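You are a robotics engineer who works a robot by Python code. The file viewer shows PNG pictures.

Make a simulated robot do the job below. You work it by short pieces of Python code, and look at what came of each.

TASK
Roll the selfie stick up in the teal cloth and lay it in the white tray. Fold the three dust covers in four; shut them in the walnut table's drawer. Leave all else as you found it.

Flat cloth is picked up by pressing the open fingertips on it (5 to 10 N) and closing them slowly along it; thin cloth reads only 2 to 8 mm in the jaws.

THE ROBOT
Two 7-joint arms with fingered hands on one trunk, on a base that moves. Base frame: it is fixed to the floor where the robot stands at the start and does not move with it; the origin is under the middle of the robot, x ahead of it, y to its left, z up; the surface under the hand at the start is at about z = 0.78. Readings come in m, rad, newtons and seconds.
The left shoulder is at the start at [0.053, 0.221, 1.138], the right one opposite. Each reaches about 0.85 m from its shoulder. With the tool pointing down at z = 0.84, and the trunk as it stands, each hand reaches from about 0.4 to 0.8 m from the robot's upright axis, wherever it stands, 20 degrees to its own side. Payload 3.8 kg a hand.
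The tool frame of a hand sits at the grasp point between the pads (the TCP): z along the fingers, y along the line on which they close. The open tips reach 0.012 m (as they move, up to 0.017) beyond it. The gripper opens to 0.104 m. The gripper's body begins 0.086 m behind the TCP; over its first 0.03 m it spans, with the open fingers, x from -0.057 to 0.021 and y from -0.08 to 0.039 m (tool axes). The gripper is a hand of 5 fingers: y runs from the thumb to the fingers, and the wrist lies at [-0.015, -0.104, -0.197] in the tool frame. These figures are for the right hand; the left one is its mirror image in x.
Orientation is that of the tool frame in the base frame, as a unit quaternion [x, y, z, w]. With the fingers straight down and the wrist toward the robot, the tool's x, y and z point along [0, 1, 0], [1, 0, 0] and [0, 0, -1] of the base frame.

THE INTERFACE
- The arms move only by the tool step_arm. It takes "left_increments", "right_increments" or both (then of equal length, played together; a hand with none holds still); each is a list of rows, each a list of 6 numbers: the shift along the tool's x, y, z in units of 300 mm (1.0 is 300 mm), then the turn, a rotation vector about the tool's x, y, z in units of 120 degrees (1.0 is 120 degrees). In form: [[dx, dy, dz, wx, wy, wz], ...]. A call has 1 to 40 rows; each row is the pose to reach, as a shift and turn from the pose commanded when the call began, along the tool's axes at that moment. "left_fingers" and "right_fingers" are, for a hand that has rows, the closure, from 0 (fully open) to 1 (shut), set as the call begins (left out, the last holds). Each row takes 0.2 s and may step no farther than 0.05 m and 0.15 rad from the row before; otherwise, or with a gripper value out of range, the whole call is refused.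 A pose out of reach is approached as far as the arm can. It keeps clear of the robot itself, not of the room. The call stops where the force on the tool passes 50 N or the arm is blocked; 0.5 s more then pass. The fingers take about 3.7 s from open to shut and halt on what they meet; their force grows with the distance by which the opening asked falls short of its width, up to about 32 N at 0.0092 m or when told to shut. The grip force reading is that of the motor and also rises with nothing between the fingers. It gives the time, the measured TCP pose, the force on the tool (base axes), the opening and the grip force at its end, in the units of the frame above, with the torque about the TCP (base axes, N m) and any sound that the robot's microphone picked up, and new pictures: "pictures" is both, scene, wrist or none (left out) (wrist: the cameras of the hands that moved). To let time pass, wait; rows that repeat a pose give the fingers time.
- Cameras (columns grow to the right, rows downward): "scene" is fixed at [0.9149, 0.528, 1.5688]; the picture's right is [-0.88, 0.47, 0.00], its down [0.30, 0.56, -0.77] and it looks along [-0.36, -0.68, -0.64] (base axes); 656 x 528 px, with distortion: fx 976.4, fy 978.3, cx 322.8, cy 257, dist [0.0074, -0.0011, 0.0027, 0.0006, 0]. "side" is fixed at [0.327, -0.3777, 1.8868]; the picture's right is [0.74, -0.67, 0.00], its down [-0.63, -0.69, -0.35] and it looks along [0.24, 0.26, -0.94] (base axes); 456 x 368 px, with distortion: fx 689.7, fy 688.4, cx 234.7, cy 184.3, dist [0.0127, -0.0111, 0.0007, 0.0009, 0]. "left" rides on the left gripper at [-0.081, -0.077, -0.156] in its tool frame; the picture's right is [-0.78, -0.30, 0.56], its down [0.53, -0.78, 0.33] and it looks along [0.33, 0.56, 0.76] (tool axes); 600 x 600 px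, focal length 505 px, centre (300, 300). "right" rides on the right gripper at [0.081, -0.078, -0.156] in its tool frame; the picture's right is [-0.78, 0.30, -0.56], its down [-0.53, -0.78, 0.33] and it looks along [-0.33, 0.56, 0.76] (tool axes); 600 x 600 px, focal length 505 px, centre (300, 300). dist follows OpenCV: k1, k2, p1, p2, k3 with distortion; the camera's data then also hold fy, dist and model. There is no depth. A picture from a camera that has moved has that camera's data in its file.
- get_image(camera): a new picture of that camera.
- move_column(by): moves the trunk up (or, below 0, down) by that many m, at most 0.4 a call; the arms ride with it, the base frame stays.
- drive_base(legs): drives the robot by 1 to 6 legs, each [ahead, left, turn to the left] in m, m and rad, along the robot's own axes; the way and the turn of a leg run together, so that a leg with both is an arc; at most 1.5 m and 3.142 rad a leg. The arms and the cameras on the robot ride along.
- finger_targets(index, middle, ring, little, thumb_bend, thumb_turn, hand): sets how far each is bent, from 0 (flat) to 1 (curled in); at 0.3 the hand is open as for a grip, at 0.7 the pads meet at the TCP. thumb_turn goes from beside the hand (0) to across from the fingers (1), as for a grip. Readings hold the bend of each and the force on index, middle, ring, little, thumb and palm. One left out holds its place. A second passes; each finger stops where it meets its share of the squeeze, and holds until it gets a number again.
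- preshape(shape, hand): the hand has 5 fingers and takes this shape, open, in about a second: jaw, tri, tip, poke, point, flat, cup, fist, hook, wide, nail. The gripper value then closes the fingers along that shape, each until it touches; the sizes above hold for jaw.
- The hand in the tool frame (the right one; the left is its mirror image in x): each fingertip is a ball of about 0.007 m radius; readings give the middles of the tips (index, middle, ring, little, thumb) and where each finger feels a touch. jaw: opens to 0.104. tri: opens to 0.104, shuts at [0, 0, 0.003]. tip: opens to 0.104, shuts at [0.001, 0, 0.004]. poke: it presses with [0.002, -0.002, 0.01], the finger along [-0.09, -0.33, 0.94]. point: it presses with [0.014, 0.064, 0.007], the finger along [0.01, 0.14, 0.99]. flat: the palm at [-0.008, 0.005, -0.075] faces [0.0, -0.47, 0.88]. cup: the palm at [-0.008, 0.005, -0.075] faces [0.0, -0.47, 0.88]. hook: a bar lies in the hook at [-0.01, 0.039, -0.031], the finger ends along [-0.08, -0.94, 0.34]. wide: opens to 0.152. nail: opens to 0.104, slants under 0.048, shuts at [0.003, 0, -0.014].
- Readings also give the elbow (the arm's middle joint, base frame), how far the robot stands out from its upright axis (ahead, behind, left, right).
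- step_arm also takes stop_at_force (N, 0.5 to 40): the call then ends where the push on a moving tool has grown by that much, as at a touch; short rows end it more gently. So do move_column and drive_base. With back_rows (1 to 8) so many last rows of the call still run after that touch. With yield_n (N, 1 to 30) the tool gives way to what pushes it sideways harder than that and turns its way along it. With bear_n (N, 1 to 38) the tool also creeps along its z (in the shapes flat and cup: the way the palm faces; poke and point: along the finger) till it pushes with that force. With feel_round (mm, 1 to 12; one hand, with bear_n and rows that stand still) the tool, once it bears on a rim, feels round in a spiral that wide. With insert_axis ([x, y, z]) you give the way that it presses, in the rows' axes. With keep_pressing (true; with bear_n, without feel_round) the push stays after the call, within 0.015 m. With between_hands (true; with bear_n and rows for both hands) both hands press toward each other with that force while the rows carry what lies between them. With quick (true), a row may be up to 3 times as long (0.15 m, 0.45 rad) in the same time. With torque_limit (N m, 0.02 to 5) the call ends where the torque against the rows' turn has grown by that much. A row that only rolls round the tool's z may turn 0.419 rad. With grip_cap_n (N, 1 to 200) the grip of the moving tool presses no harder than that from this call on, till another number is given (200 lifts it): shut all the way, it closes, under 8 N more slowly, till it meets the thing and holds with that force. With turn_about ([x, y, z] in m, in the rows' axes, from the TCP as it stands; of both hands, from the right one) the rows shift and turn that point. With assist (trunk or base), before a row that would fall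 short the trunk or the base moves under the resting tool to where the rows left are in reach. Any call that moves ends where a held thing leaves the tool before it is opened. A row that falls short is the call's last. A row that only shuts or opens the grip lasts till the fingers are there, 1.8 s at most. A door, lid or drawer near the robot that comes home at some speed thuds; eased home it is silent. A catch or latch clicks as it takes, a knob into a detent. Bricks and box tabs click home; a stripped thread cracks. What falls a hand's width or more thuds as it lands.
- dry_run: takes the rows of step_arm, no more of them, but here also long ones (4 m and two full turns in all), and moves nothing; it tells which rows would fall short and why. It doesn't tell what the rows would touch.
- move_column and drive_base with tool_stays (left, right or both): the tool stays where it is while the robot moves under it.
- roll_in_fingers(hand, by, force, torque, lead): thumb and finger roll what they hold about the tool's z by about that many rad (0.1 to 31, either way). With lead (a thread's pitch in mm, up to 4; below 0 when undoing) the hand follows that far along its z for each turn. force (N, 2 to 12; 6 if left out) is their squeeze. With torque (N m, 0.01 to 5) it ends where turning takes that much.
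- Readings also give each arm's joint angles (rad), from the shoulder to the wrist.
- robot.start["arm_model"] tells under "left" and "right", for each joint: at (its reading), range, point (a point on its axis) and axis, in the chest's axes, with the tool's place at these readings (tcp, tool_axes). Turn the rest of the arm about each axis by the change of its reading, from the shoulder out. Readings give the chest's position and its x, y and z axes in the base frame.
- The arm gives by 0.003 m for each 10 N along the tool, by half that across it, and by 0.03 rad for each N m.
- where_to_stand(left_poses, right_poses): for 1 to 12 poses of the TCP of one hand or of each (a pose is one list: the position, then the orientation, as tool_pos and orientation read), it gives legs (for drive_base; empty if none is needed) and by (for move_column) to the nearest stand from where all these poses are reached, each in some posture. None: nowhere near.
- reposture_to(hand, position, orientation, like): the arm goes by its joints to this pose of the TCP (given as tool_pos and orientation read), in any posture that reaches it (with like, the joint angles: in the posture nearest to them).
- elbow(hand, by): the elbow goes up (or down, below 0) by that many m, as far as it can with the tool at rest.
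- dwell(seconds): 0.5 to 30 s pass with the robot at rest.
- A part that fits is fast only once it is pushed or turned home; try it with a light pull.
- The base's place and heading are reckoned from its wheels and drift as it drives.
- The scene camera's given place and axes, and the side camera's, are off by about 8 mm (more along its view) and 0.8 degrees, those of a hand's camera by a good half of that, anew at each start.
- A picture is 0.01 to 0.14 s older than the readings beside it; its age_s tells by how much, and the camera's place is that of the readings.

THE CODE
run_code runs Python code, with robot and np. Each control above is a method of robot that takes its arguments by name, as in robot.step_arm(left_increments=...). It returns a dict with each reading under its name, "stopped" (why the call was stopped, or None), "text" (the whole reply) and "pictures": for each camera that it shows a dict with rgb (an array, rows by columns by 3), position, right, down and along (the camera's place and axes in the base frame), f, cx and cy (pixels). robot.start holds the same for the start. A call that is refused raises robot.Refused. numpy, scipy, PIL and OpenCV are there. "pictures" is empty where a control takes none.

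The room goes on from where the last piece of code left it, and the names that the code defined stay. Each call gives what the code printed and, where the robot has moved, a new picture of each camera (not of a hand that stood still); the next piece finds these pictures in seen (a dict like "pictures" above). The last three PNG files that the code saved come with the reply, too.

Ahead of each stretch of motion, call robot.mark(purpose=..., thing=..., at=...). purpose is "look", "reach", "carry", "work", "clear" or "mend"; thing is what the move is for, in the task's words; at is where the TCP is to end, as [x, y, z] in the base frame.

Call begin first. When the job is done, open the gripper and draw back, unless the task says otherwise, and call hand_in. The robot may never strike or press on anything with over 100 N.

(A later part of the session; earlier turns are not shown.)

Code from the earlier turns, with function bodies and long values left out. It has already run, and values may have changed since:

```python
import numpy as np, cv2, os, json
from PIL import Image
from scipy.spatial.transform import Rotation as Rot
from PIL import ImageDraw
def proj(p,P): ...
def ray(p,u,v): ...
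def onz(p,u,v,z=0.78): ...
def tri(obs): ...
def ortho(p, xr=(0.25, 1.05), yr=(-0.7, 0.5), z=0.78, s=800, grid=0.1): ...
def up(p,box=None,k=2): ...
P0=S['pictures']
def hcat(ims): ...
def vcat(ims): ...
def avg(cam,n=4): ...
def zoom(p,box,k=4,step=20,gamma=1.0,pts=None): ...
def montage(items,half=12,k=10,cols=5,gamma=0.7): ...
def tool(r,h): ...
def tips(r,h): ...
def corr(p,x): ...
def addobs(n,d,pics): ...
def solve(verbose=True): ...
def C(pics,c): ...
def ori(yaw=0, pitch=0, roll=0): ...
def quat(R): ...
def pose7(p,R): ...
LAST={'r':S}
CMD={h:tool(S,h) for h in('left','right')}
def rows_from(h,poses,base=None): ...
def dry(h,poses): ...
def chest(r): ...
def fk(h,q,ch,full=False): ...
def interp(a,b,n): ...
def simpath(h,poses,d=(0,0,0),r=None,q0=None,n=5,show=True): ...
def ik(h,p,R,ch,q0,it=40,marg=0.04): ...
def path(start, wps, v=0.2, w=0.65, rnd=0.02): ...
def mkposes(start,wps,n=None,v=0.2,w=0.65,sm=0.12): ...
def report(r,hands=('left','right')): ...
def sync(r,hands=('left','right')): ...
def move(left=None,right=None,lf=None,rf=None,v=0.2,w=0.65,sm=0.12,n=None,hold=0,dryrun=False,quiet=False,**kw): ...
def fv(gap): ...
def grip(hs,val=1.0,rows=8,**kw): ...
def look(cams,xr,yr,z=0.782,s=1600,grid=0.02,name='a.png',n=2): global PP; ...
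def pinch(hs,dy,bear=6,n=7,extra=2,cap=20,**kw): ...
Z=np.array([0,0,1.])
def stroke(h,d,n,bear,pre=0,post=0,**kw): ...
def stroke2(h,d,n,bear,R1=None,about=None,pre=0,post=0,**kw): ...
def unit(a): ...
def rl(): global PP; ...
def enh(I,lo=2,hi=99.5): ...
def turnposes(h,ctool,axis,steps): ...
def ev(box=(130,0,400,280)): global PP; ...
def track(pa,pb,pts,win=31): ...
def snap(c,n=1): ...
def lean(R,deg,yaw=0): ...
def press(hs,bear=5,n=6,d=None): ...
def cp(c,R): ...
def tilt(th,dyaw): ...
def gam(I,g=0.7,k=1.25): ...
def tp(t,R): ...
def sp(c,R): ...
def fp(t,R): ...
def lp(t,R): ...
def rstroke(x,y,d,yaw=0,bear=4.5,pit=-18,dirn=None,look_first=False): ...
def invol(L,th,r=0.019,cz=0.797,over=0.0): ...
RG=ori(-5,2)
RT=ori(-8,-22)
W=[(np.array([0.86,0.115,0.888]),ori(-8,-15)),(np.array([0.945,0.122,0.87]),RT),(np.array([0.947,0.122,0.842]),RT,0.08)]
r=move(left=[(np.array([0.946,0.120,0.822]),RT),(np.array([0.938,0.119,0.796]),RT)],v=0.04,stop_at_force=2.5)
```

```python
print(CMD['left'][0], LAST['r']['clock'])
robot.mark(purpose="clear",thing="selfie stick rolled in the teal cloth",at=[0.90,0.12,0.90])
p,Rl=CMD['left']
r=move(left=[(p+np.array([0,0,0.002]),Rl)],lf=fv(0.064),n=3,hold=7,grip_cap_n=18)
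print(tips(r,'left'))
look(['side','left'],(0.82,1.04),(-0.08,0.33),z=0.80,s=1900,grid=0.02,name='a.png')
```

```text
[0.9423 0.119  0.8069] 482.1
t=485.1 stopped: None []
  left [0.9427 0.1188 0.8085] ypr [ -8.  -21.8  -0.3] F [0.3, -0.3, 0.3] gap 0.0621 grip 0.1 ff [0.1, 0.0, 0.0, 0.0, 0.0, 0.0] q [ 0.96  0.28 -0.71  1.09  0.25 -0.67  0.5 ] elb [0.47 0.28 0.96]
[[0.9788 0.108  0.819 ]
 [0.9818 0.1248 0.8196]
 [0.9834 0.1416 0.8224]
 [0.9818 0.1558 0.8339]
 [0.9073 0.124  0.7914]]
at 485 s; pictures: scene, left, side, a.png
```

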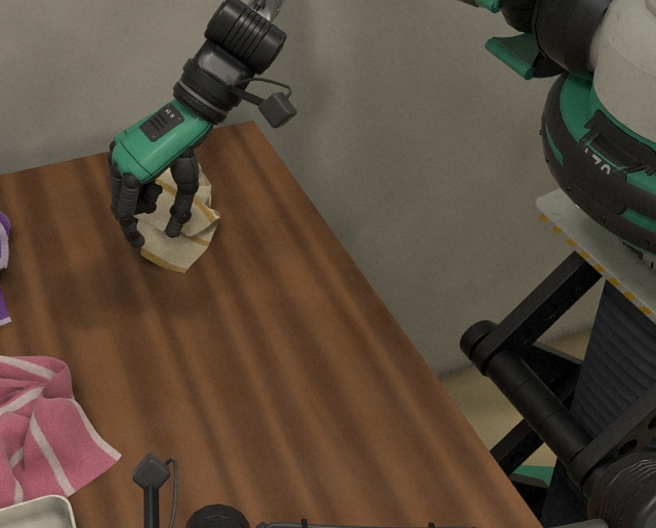

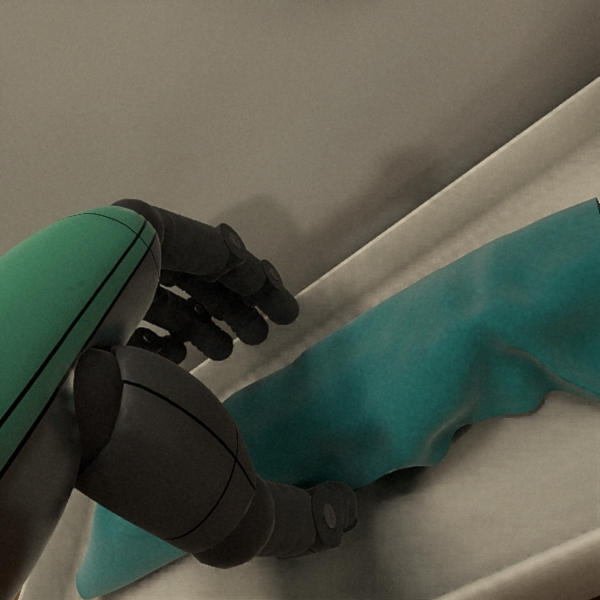

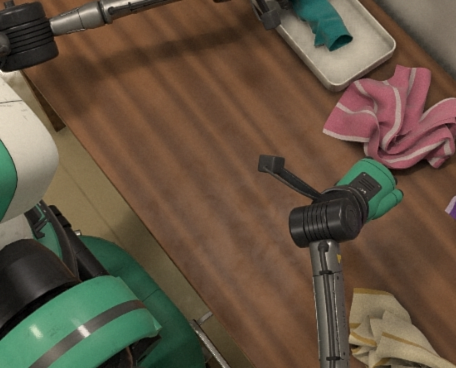

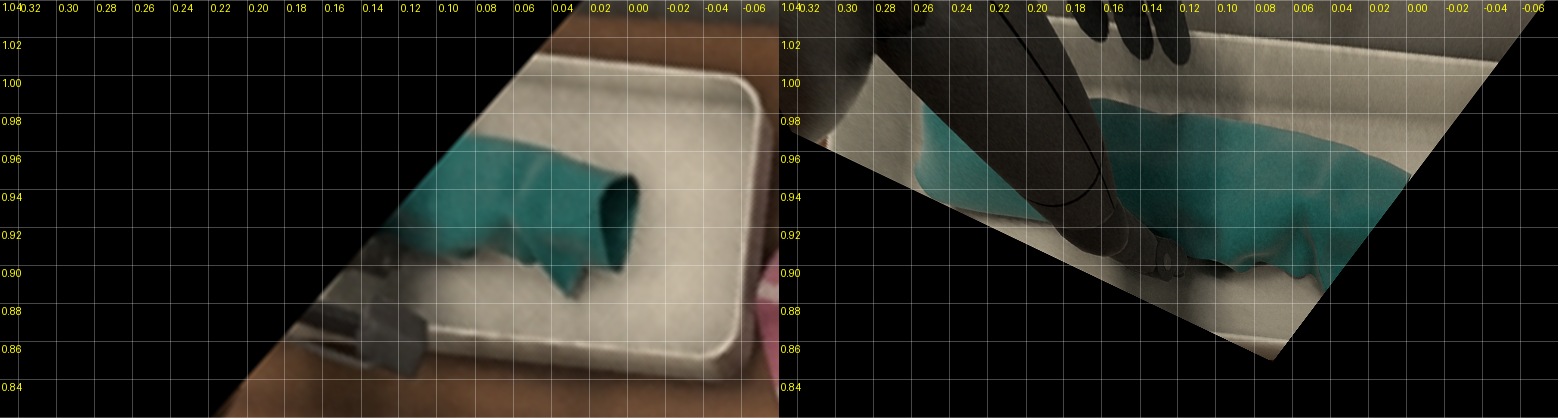

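```python
p,Rl=CMD['left']
r=move(left=[(p+np.array([-0.008,0,0.03]),Rl,0.08),(np.array([0.905,0.12,0.885]),Rl),(np.array([0.84,0.14,0.92]),ori(-15,-18))],v=0.18)
look(['side','left'],(0.82,1.04),(-0.08,0.33),z=0.80,s=1900,grid=0.02,name='a.png')
```

```text
t=487.1 stopped: None []
  left [0.8392 0.1402 0.9201] ypr [-15.2 -18.1  -0.4] F [0.5, -0.2, 0.4] gap 0.0621 grip 0.0 ff [0.0, 0.0, 0.0, 0.0, 0.0, 0.0] q [ 0.86  0.6  -0.61  1.75  0.54 -1.08  0.42] elb [0.43 0.37 0.96]
at 487 s; pictures: scene, left, side, a.png
```

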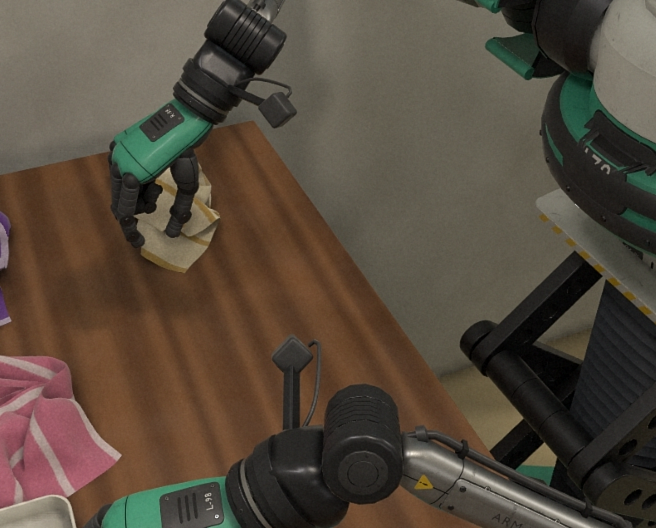

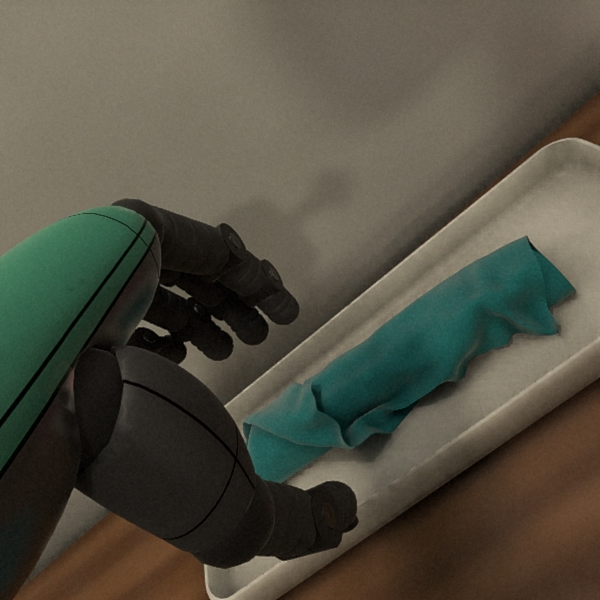

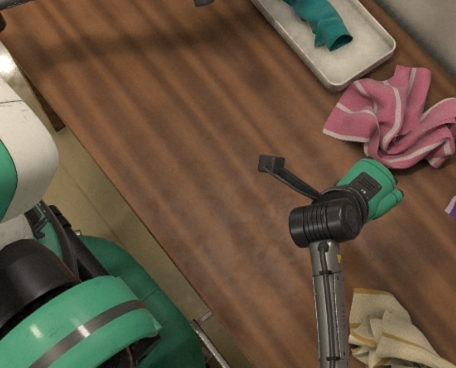

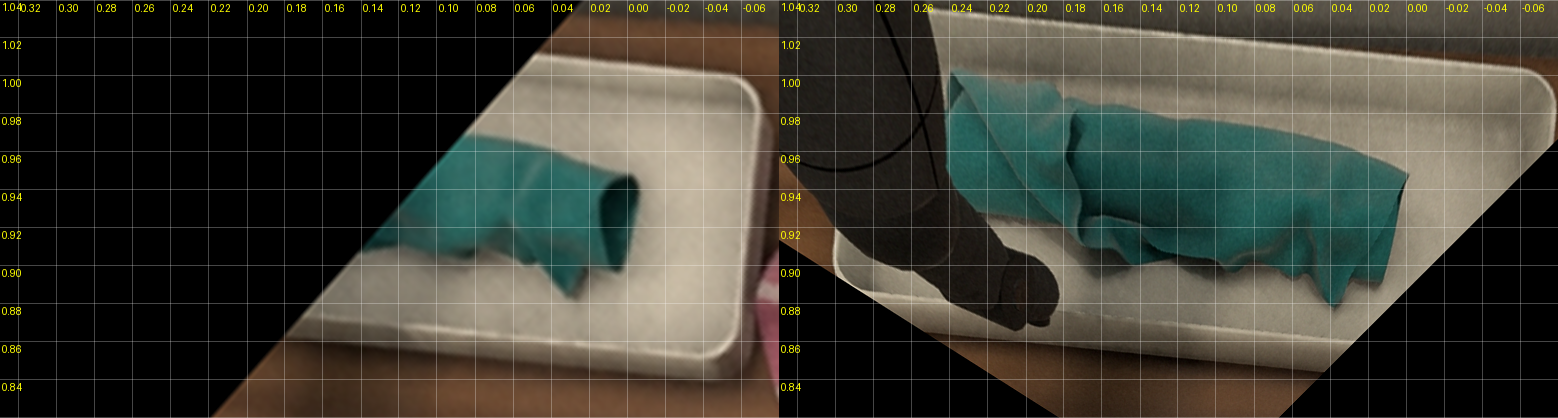

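```python
PP={c:snap(c,3 if c in('side','scene') else 1) for c in ['side','scene','right']}
a=zoom(PP['right'],(20,50,360,300),k=3.5,step=0,gamma=0.8)
b=zoom(PP['side'],(310,50,456,180),k=6,step=0,gamma=0.8)
hcat([a,b]).save('a.png')
hcat([ortho(PP['side'],(0.74,1.06),(-0.36,0.0),z=0.785,s=2000,grid=0.02),ortho(PP['right'],(0.74,1.06),(-0.36,0.0),z=0.785,s=2000,grid=0.02)]).save('b.png')
print(type(P0), list(P0.keys()) if isinstance(P0,dict) else '')
ims=[Image.fromarray(P0[c]['rgb']) for c in P0]
hcat(ims[:2]).save('c.png')
```

```text
<class 'dict'> ['scene', 'right', 'left', 'side']
at 487 s; pictures: b.png, c.png
```

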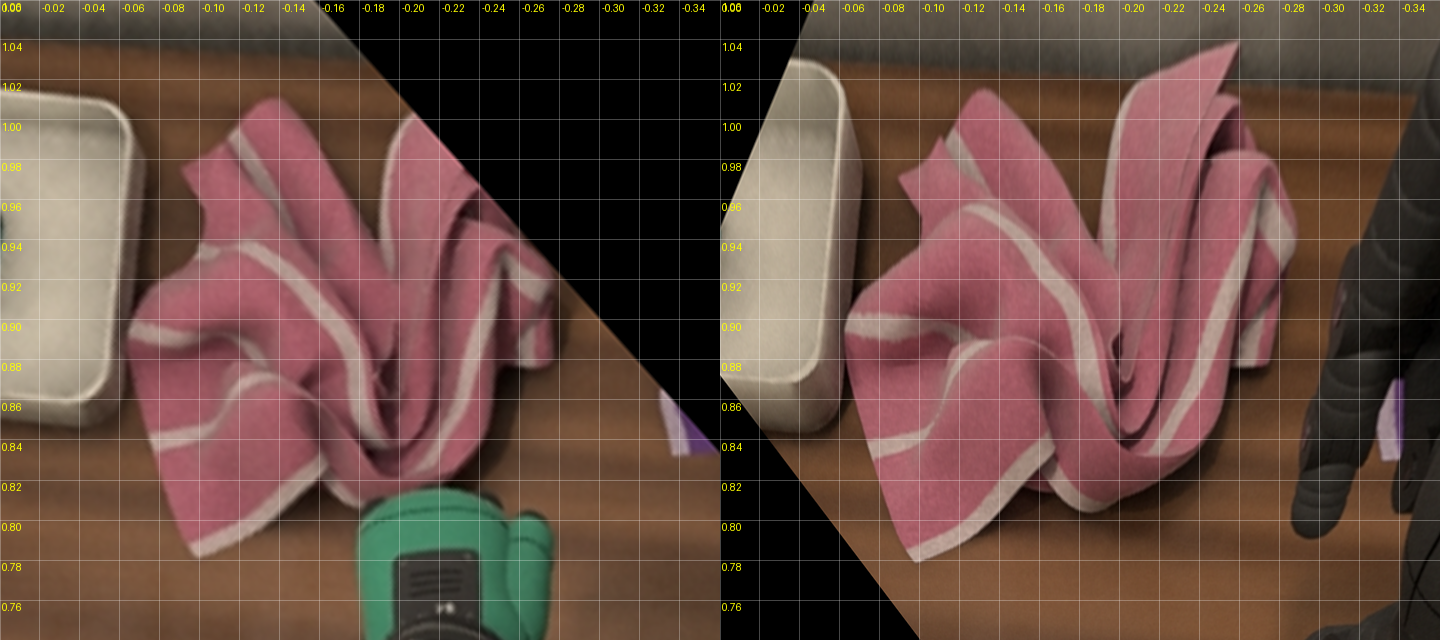

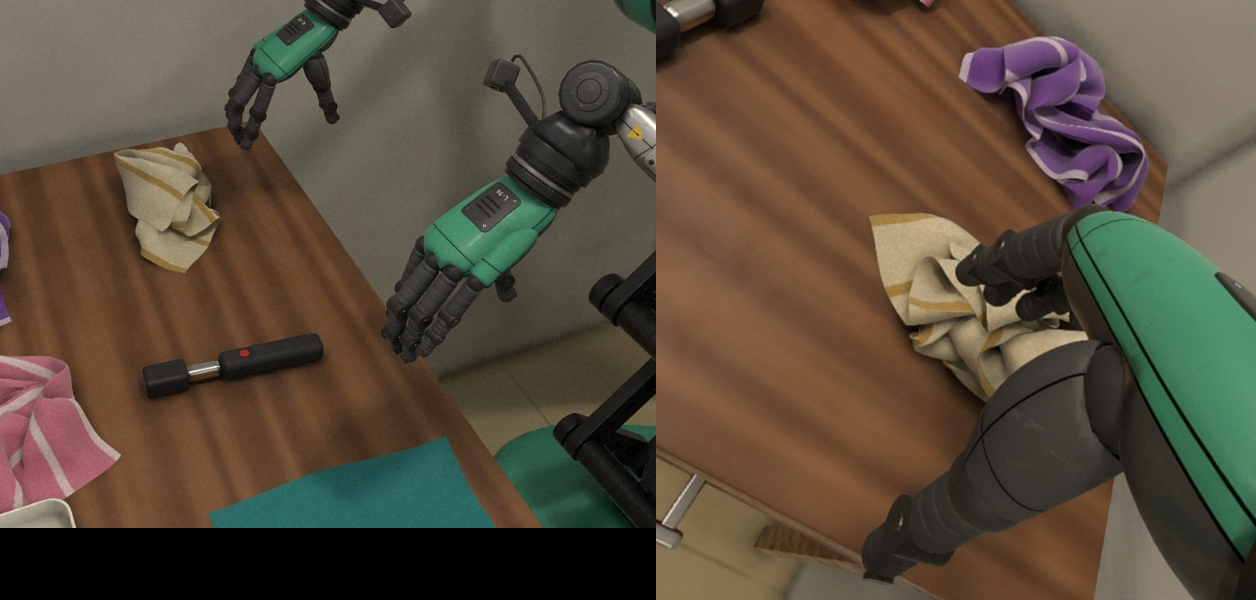

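```python
a=zoom(PP['right'],(20,50,360,300),k=3.5,step=0,gamma=0.8)
a.save('d.png')
b=zoom(PP['side'],(310,50,456,180),k=6,step=0,gamma=0.8); c=zoom(PP['scene'],(0,340,140,528),k=4.2,step=0,gamma=0.8)
hcat([b,c]).save('e.png')
```

```text
at 487 s; pictures: d.png, e.png
```

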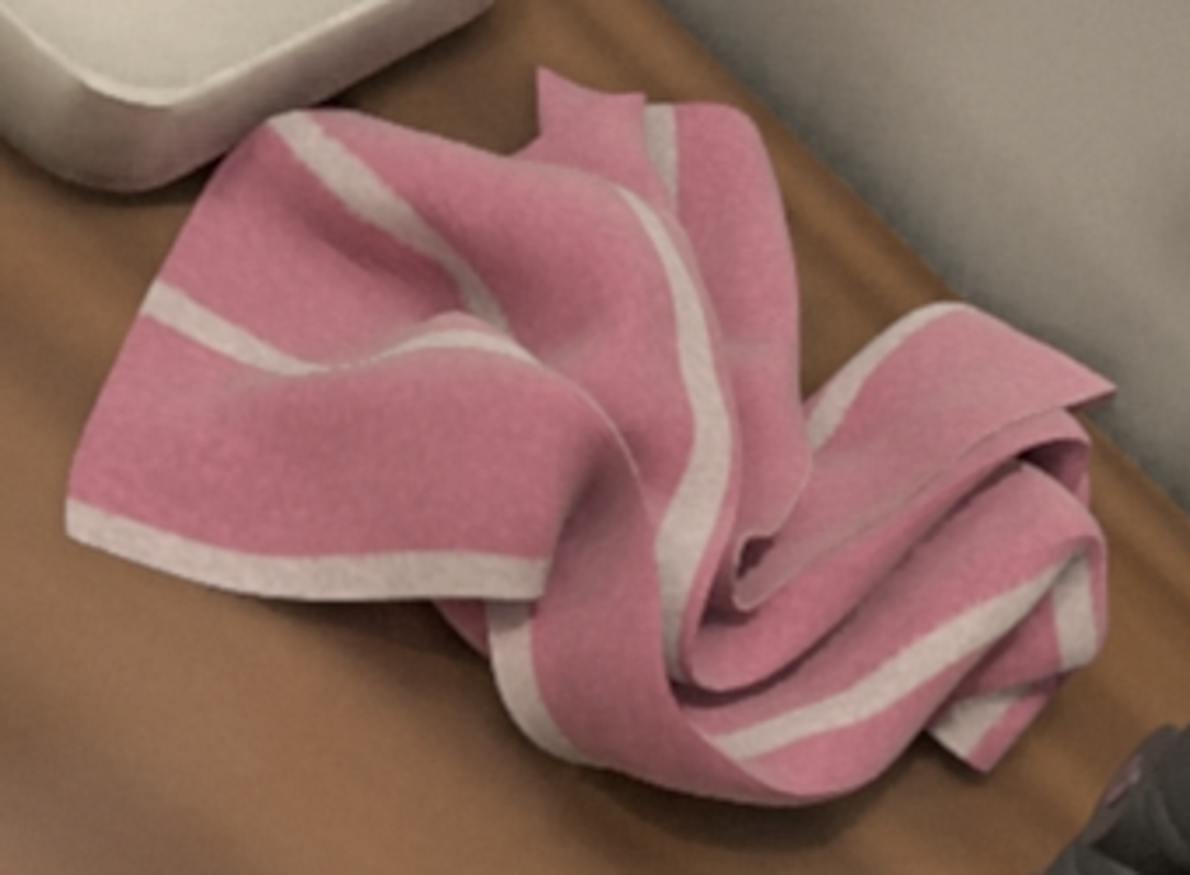

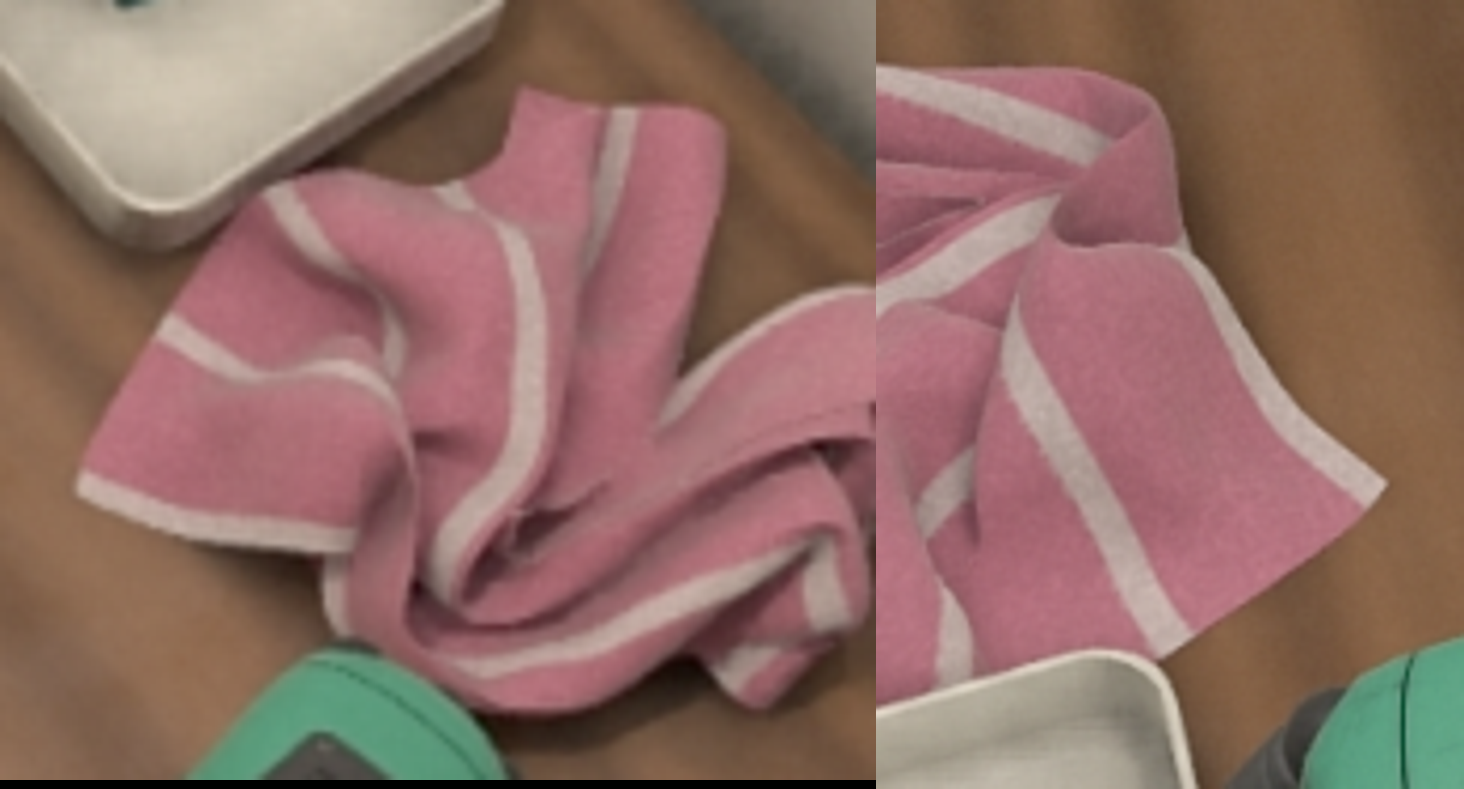

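```python
def fr(zd,yd):
    z=np.asarray(zd,float);z/=np.linalg.norm(z);y=np.asarray(yd,float);y=y-z*(y@z);y/=np.linalg.norm(y)
    return np.stack([np.cross(y,z),y,z],1)
def zp(box,k,x,y): return (box[0]+x/k-0.5, box[1]+y/k-0.5)
A,e=tri([(PP['right'],*zp((20,50),3.5,68,536)),(PP['side'],*zp((310,50),6,77,494)),(PP['scene'],*zp((0,340),4.2,1386-876,483))]);print('A',A,e)
for nm,o in dict(s1=[(145,312),(160,332),(1160-876,657)],fold=[(540,597),(352,552),(1178-876,248)],B=[(540,67),(523,88),None],D=[(985,770),(762,710),None]).items():
    ob=[(PP['right'],*zp((20,50),3.5,*o[0])),(PP['side'],*zp((310,50),6,*o[1]))]+([(PP['scene'],*zp((0,340),4.2,*o[2]))] if o[2] else [])
    print(nm,*tri(ob))
RA=ori(-35,0); print(RA)
Rrdy=Rot.from_euler('z',15,degrees=True).as_matrix()@Rot.from_euler('x',45,degrees=True).as_matrix()@ori(0,-10)
print(Rrdy)
r=move(left=[(np.array([0.80,-0.02,0.89]),ori(-28,-8)),(np.array([0.805,-0.108,0.81]),RA)],right=[(np.array([0.68,-0.32,0.95]),Rrdy)],dryrun=True)
simpath('left',[(np.array([0.805,-0.108,0.79]),RA),(np.array([0.76,-0.11,0.95]),ori(-40,-20)),(np.array([0.70,-0.08,1.15]),ori(-45,-45))])
simpath('right',[(np.array([0.68,-0.32,0.95]),Rrdy),(np.array([0.70,-0.15,0.88]),Rot.from_euler('x',65,degrees=True).as_matrix()@ori(0,-10))])
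```

```text
A [ 0.7823 -0.0975  0.7811] [2.149625878462216, 0.3049093608507876, 0.7630768267023378]
s1 [ 0.8412 -0.0752  0.7759] [3.927324878119615, 0.5285612080884168, 3.703648070821732]
fold [ 0.8124 -0.1677  0.8104] [1.0255133512813013, 2.2062299607255382, 4.249431240938012]
B [ 0.9797 -0.0885  0.7785] [1.209404467897235, 0.5056311811680758]
D [ 0.8817 -0.2755  0.7812] [0.8107766930742887, 0.3752422037547876]
[[ 0.5736  0.8192  0.    ]
 [ 0.8192 -0.5736  0.    ]
 [ 0.      0.     -1.    ]]
[[-0.183   0.983  -0.0125]
 [ 0.683   0.1363  0.7176]
 [ 0.7071  0.1228 -0.6964]]
9 rows; every row is in reach
left 
   left [ 0.805 -0.108  0.79 ] err 0.000 0.00 (max 0.000 0.00) q [ 1.08 -0.   -0.99  1.07  0.58 -1.05  0.26] elbow [0.49 0.19 0.98] wrist [ 0.73 -0.04  0.99]
   left [ 0.76 -0.11  0.95] err 0.000 0.00 (max 0.000 0.00) q [ 1.06  0.26 -0.94  1.73  0.54 -1.1   0.43] elbow [0.49 0.27 0.97] wrist [0.64 0.01 1.1 ]
   left [ 0.7  -0.08  1.15] err 0.000 0.00 (max 0.000 0.00) q [ 1.11  0.41 -0.72  2.15  0.6  -1.05  0.51] elbow [0.49 0.32 1.  ] wrist [0.56 0.08 1.22]
   right [ 0.68 -0.32  0.95] err 0.000 0.00 (max 0.000 0.00) q [ 1.11  1.62 -1.19  1.8   2.6  -0.67 -0.36] elbow [ 0.26 -0.51  1.14] wrist [ 0.58 -0.49  1.06]
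   right [ 0.7  -0.15  0.88] err 0.000 0.00 (max 0.000 0.00) q [ 0.58  1.28 -0.92  2.01  2.73 -0.01 -0.38] elbow [ 0.31 -0.49  1.05] wrist [ 0.56 -0.32  0.94]
at 487 s; pictures: scene, side
```

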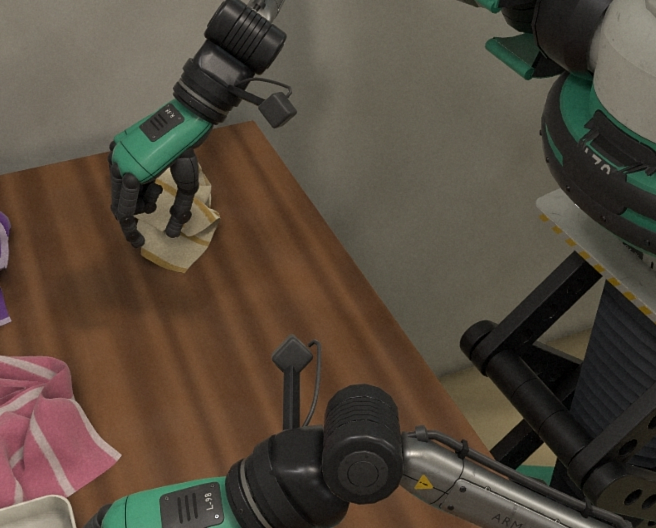

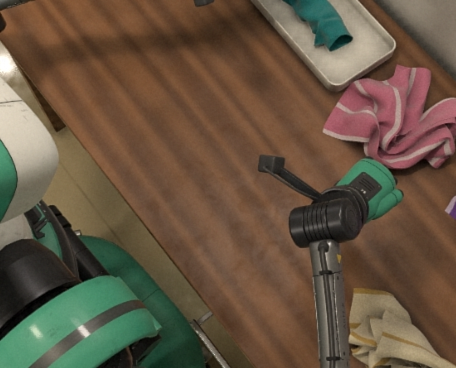

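```python
RA=ori(-27,0); PA=A+unit(-23)*0.035; PA[2]=0.812
Rrdy=Rot.from_euler('x',22,degrees=True).as_matrix()@ori(15,-15)
robot.mark(purpose="reach",thing="pink dust cover",at=[float(PA[0]),float(PA[1]),0.788])
r=robot.preshape(shape='tip',hand='left'); print(r['stopped'])
r=move(left=[(np.array([0.812,-0.03,0.89]),ori(-24,-7)),(PA+Z*0.02,RA),(PA,RA,0.1)],right=[(np.array([0.67,-0.33,0.94]),Rrdy)],lf=fv(0.032),rf=fv(0.05),v=0.2)
T=tips(r,'left');print(T)
def marks(I,pts,xr,yr,s,off=0,col=(0,255,255)):
    D=ImageDraw.Draw(I)
    for p in pts:
        c=((yr[1]-p[1])*s+off,(xr[1]-p[0])*s); rr=0.007*s; D.ellipse([c[0]-rr,c[1]-rr,c[0]+rr,c[1]+rr],outline=col)
    return I
def lookm(cams,xr,yr,pts,z=0.782,s=3000,grid=0.02,name='a.png'):
    global PP
    PP={c:snap(c,2 if c in('side','scene') else 1) for c in cams}
    hcat([marks(ortho(PP[c],xr,yr,z=z,s=s,grid=grid),pts,xr,yr,s) for c in cams]).save(name)
lookm(['left','side','scene'],(0.74,0.90),(-0.19,-0.03),[T[0],T[4]],name='f.png')
```

```text
None
t=490.5 stopped: None []
  left [ 0.814  -0.1112  0.8124] ypr [-27.1  -0.2   0. ] F [0.0, -0.1, 0.4] gap 0.0322 grip 0.1 ff [0.0, 0.1, 0.0, 0.1, 0.1, 0.0] q [ 1.12 -0.03 -1.    1.08  0.5  -1.11  0.44] elb [0.5  0.19 0.99]
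  right [ 0.6698 -0.3308  0.9379] ypr [  8.3 -19.5  22.4] F [0.4, 0.0, -1.0] gap 0.0476 grip 0.1 ff [0.0, 0.0, 0.0, 0.0, 0.0, 0.0] q [ 1.16  1.8  -1.29  2.1   2.15 -0.28 -0.26] elb [ 0.22 -0.51  1.16]
[[ 0.8331 -0.1214  0.8091]
 [ 0.8143 -0.1012  0.8596]
 [ 0.8195 -0.0854  0.8671]
 [ 0.8239 -0.0755  0.8735]
 [ 0.7929 -0.1003  0.8095]]
at 491 s; pictures: scene, right, left, side, f.png
```

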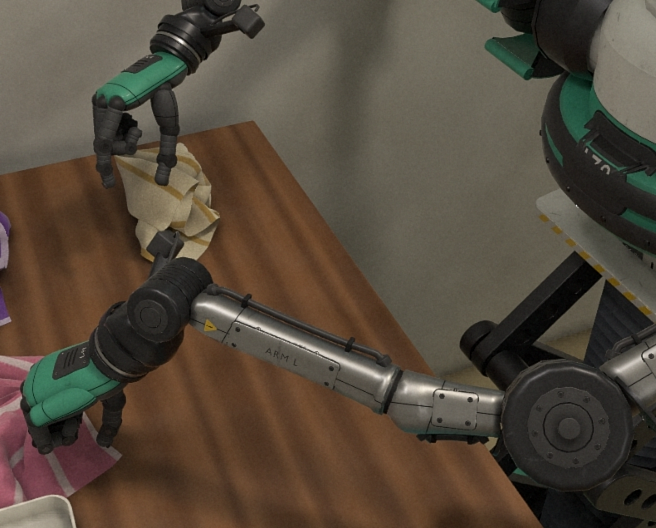

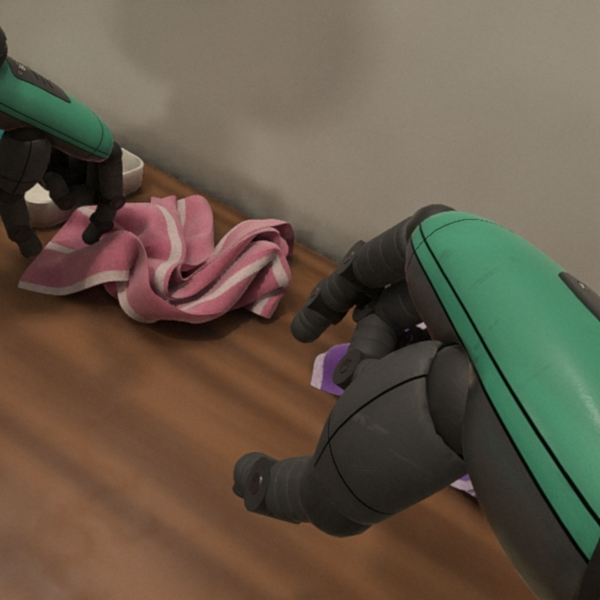

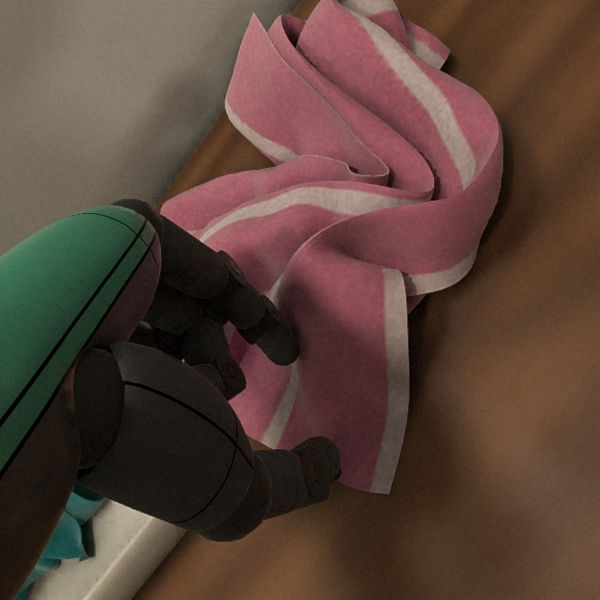

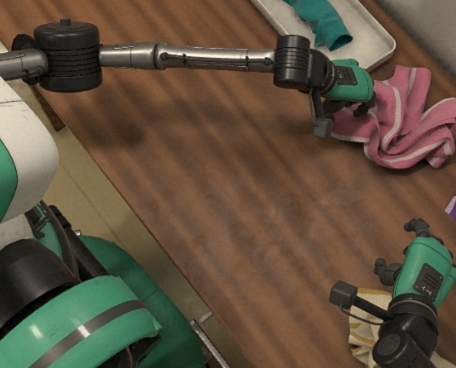

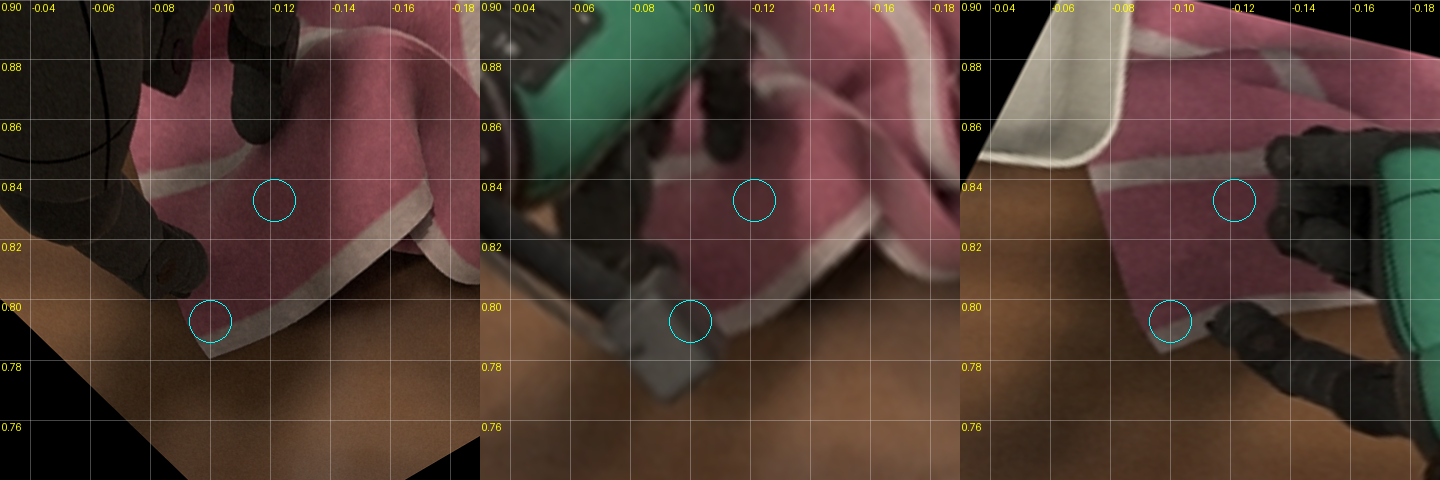

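```python
r=move(left=[(np.array([0.8135,-0.1145,0.793]),RA)],v=0.08,quiet=True)
r=press(['left'],bear=5,n=6)
r=pinch(['left'],0.006,bear=5,n=7,extra=2,cap=12)
print(tips(r,'left'))
```

```text
t=493.0 stopped: None []
  left [ 0.8129 -0.1148  0.7874] ypr [-27.1  -0.4  -0.1] F [0.4, 0.0, 4.8] gap 0.0325 grip 0.0 ff [0.0, 0.0, 0.1, 0.1, 0.7, 0.0] q [ 1.13 -0.02 -1.08  1.02  0.53 -1.03  0.48] elb [0.5  0.19 0.99]
t=497.3 stopped: None []
  left [ 0.8176 -0.1178  0.7875] ypr [-27.1  -0.4  -0.2] F [-0.4, -0.7, 3.8] gap 0.0 grip 12.1 ff [0.0, 0.0, 0.0, 0.1, 0.1, 0.1] q [ 1.14 -0.05 -1.08  0.98  0.54 -1.01  0.46] elb [0.5  0.18 0.99]
['left_fingertips: [[-0.0026, 0.0038, 0.0031], [0.0092, -0.0019, -0.0588], [0.0241, -0.0044, -0.0657], [0.0376, -0.0058, -0.0716], [0.0037, -0.0032, 0.0044]]', 'right_fingertips: [[-0.0006, 0.0323, 0.0042], [-0.0093, -0.0033, -0.0474], [-0.0254, -0.007, -0.0563], [-0.0367, -0.0089, -0.0622], [0.0002, -0.033, 0.0029]]']
[[ 0.8198 -0.1219  0.7844]
 [ 0.8198 -0.1083  0.8462]
 [ 0.8244 -0.0939  0.8531]
 [ 0.8292 -0.0812  0.8589]
 [ 0.8165 -0.1131  0.7831]]
at 497 s; pictures: scene, left, side
```

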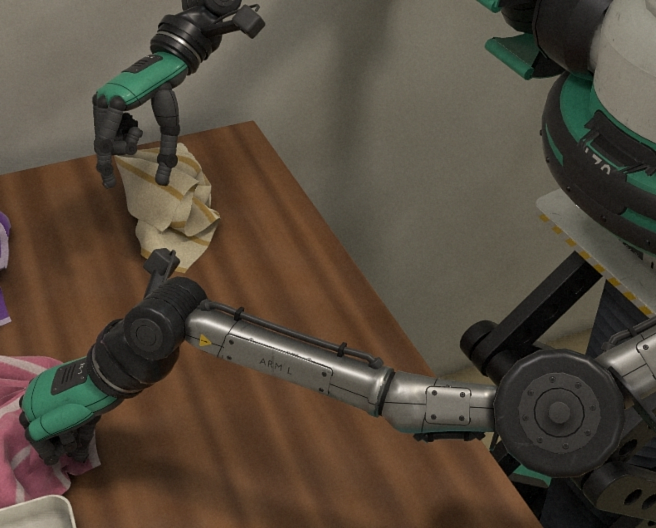

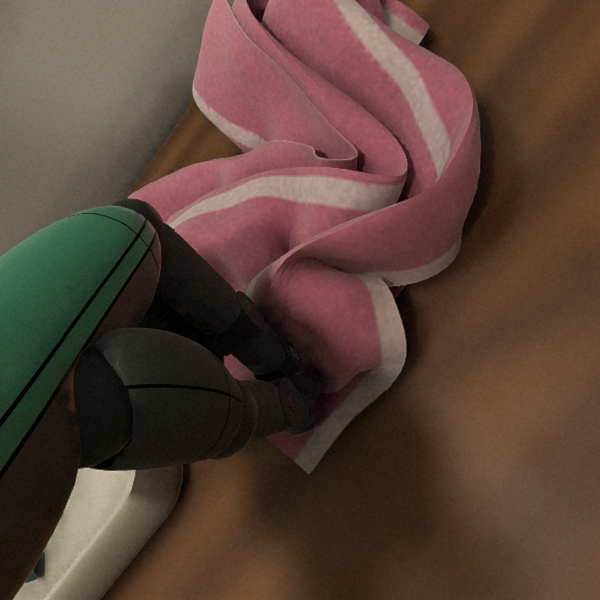

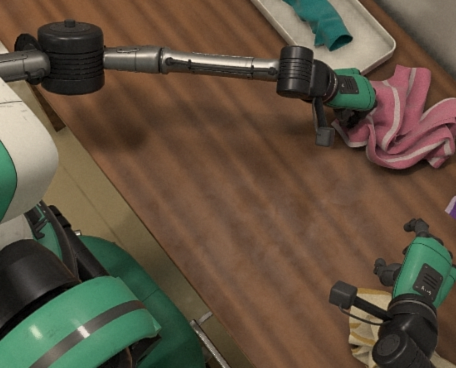

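```python
robot.mark(purpose="carry",thing="pink dust cover",at=[0.70,-0.06,1.15])
r=move(left=[(np.array([0.816,-0.12,0.82]),RA,0.08),(np.array([0.795,-0.135,0.92]),ori(-35,-15))],v=0.16)
print(tips(r,'left'))
```

```text
t=499.5 stopped: None []
  left [ 0.795  -0.1353  0.9174] ypr [-35.3 -14.7   0.3] F [0.2, -0.2, 0.5] gap 0.0 grip 3.3 ff [0.0, 0.0, 0.0, 0.0, 0.0, 0.0] q [ 1.2   0.15 -1.09  1.45  0.56 -1.06  0.53] elb [0.51 0.24 1.  ]
[[ 0.7983 -0.1421  0.915 ]
 [ 0.7867 -0.1187  0.9689]
 [ 0.7919 -0.1028  0.9746]
 [ 0.796  -0.0923  0.9803]
 [ 0.7911 -0.1319  0.9127]]
at 500 s; pictures: scene, left, side
```

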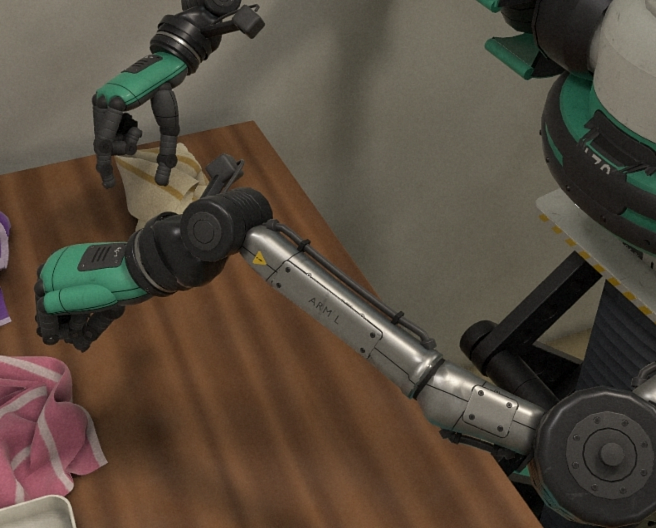

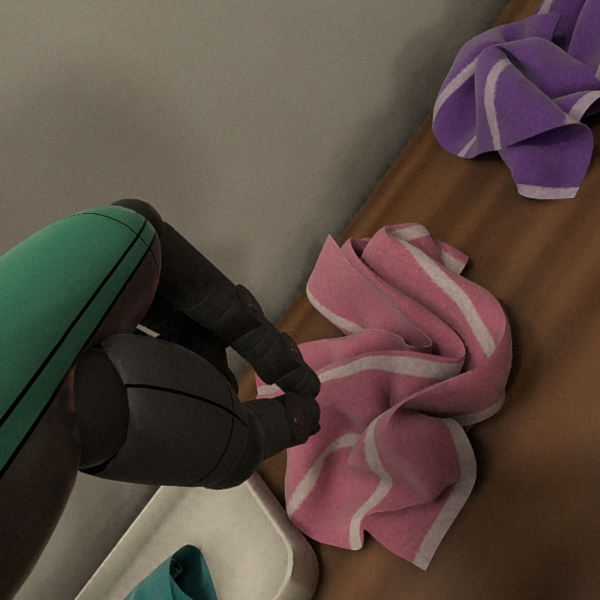

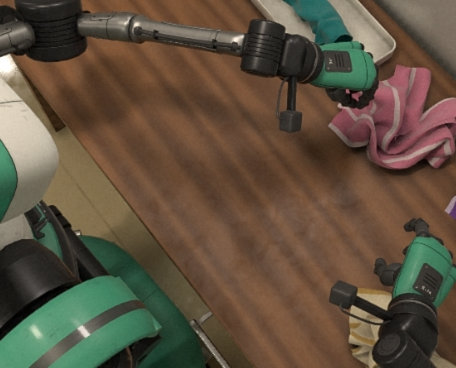

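```python
lookm(['left','right','scene'],(0.75,0.91),(-0.19,-0.03),[],name='g.png')
hcat([zoom(PP['left'],(270,380,510,590),k=3,step=20,gamma=0.8),zoom(PP['right'],(0,190,200,330),k=4,step=20,gamma=0.8)]).save('h.png')
```

```text
at 500 s; pictures: g.png, h.png
```

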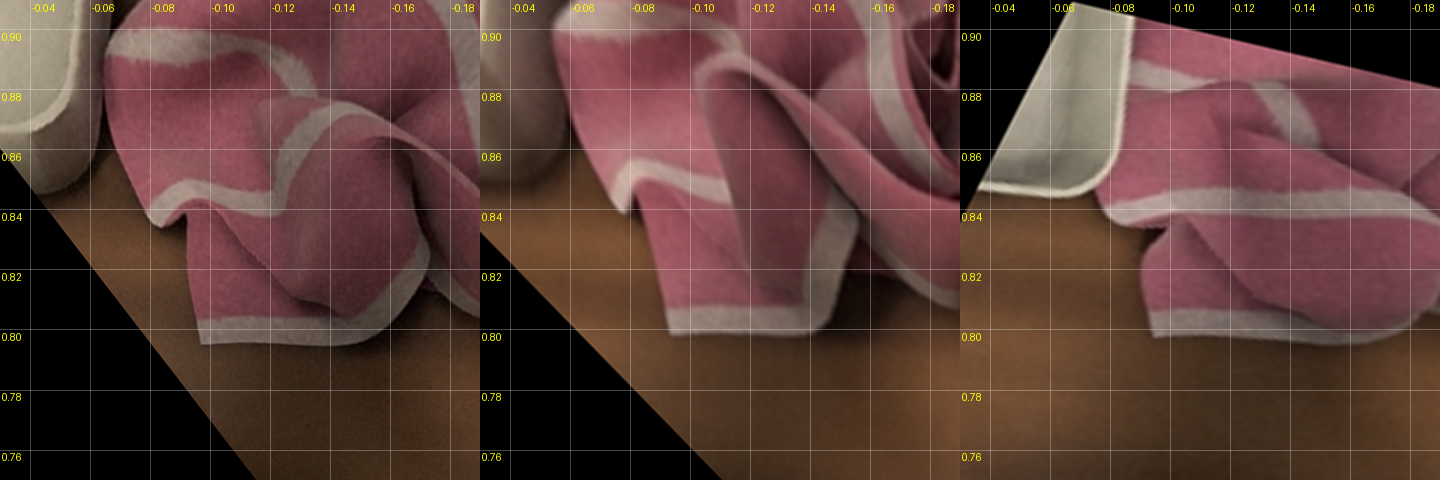

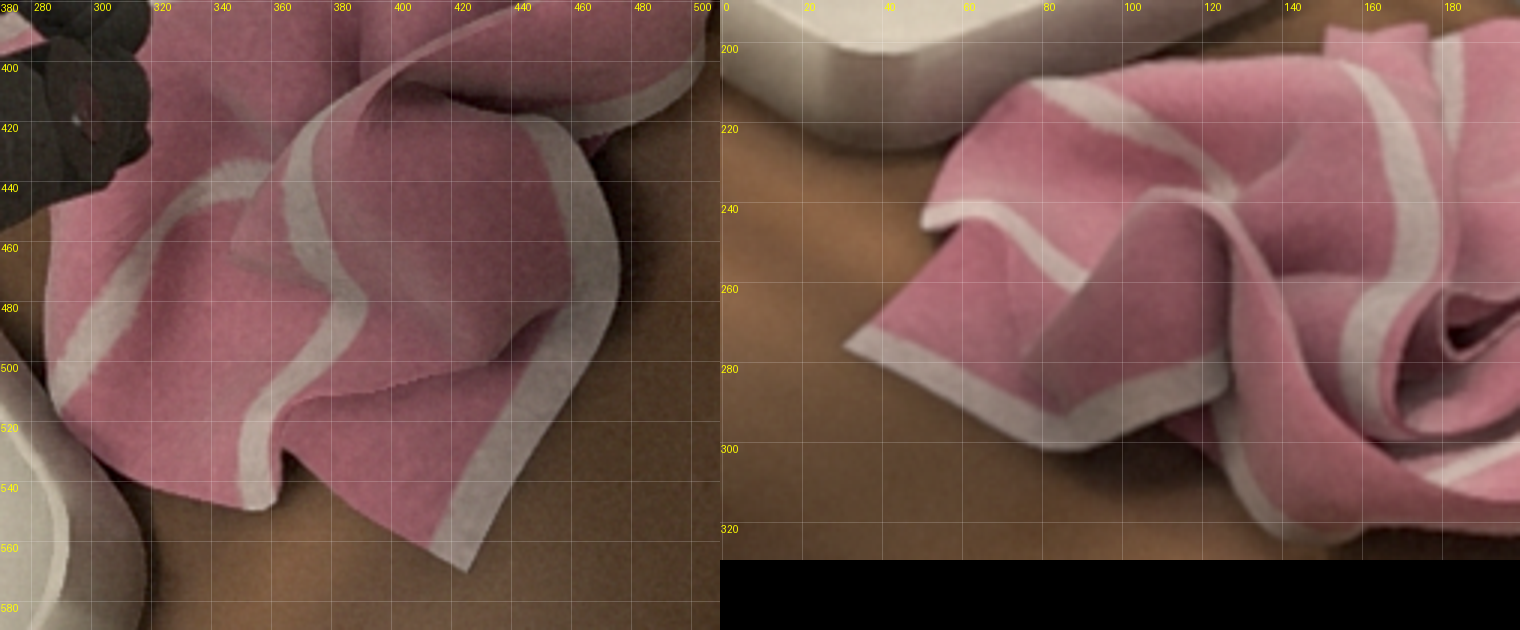

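```python
robot.mark(purpose="mend",thing="pink dust cover",at=[0.833,-0.116,0.788])
r=robot.preshape(shape='tri',hand='left'); print(r['stopped'])
RA=ori(-25,0)
r=move(left=[(np.array([0.828,-0.118,0.84]),RA),(np.array([0.833,-0.116,0.812]),RA,0.08)],lf=fv(0.042),v=0.12,hold=2)
T=tips(r,'left');print(T)
lookm(['left','right','scene'],(0.75,0.91),(-0.19,-0.03),[T[0],T[1],T[4]],name='g.png')
```

```text
None
t=503.0 stopped: None []
  left [ 0.8335 -0.1156  0.8097] ypr [-24.8   0.4  -0. ] F [0.1, -0.1, 0.3] gap 0.042 grip 0.1 ff [0.1, 0.1, 0.1, 0.1, 0.0, 0.1] q [ 1.31 -0.04 -1.27  0.9   0.74 -0.98  0.56] elb [0.52 0.18 1.03]
[[ 0.8548 -0.1362  0.805 ]
 [ 0.8629 -0.1195  0.8055]
 [ 0.8378 -0.09    0.8644]
 [ 0.8417 -0.0796  0.8721]
 [ 0.8077 -0.1035  0.8071]]
at 503 s; pictures: scene, left, side, g.png
```

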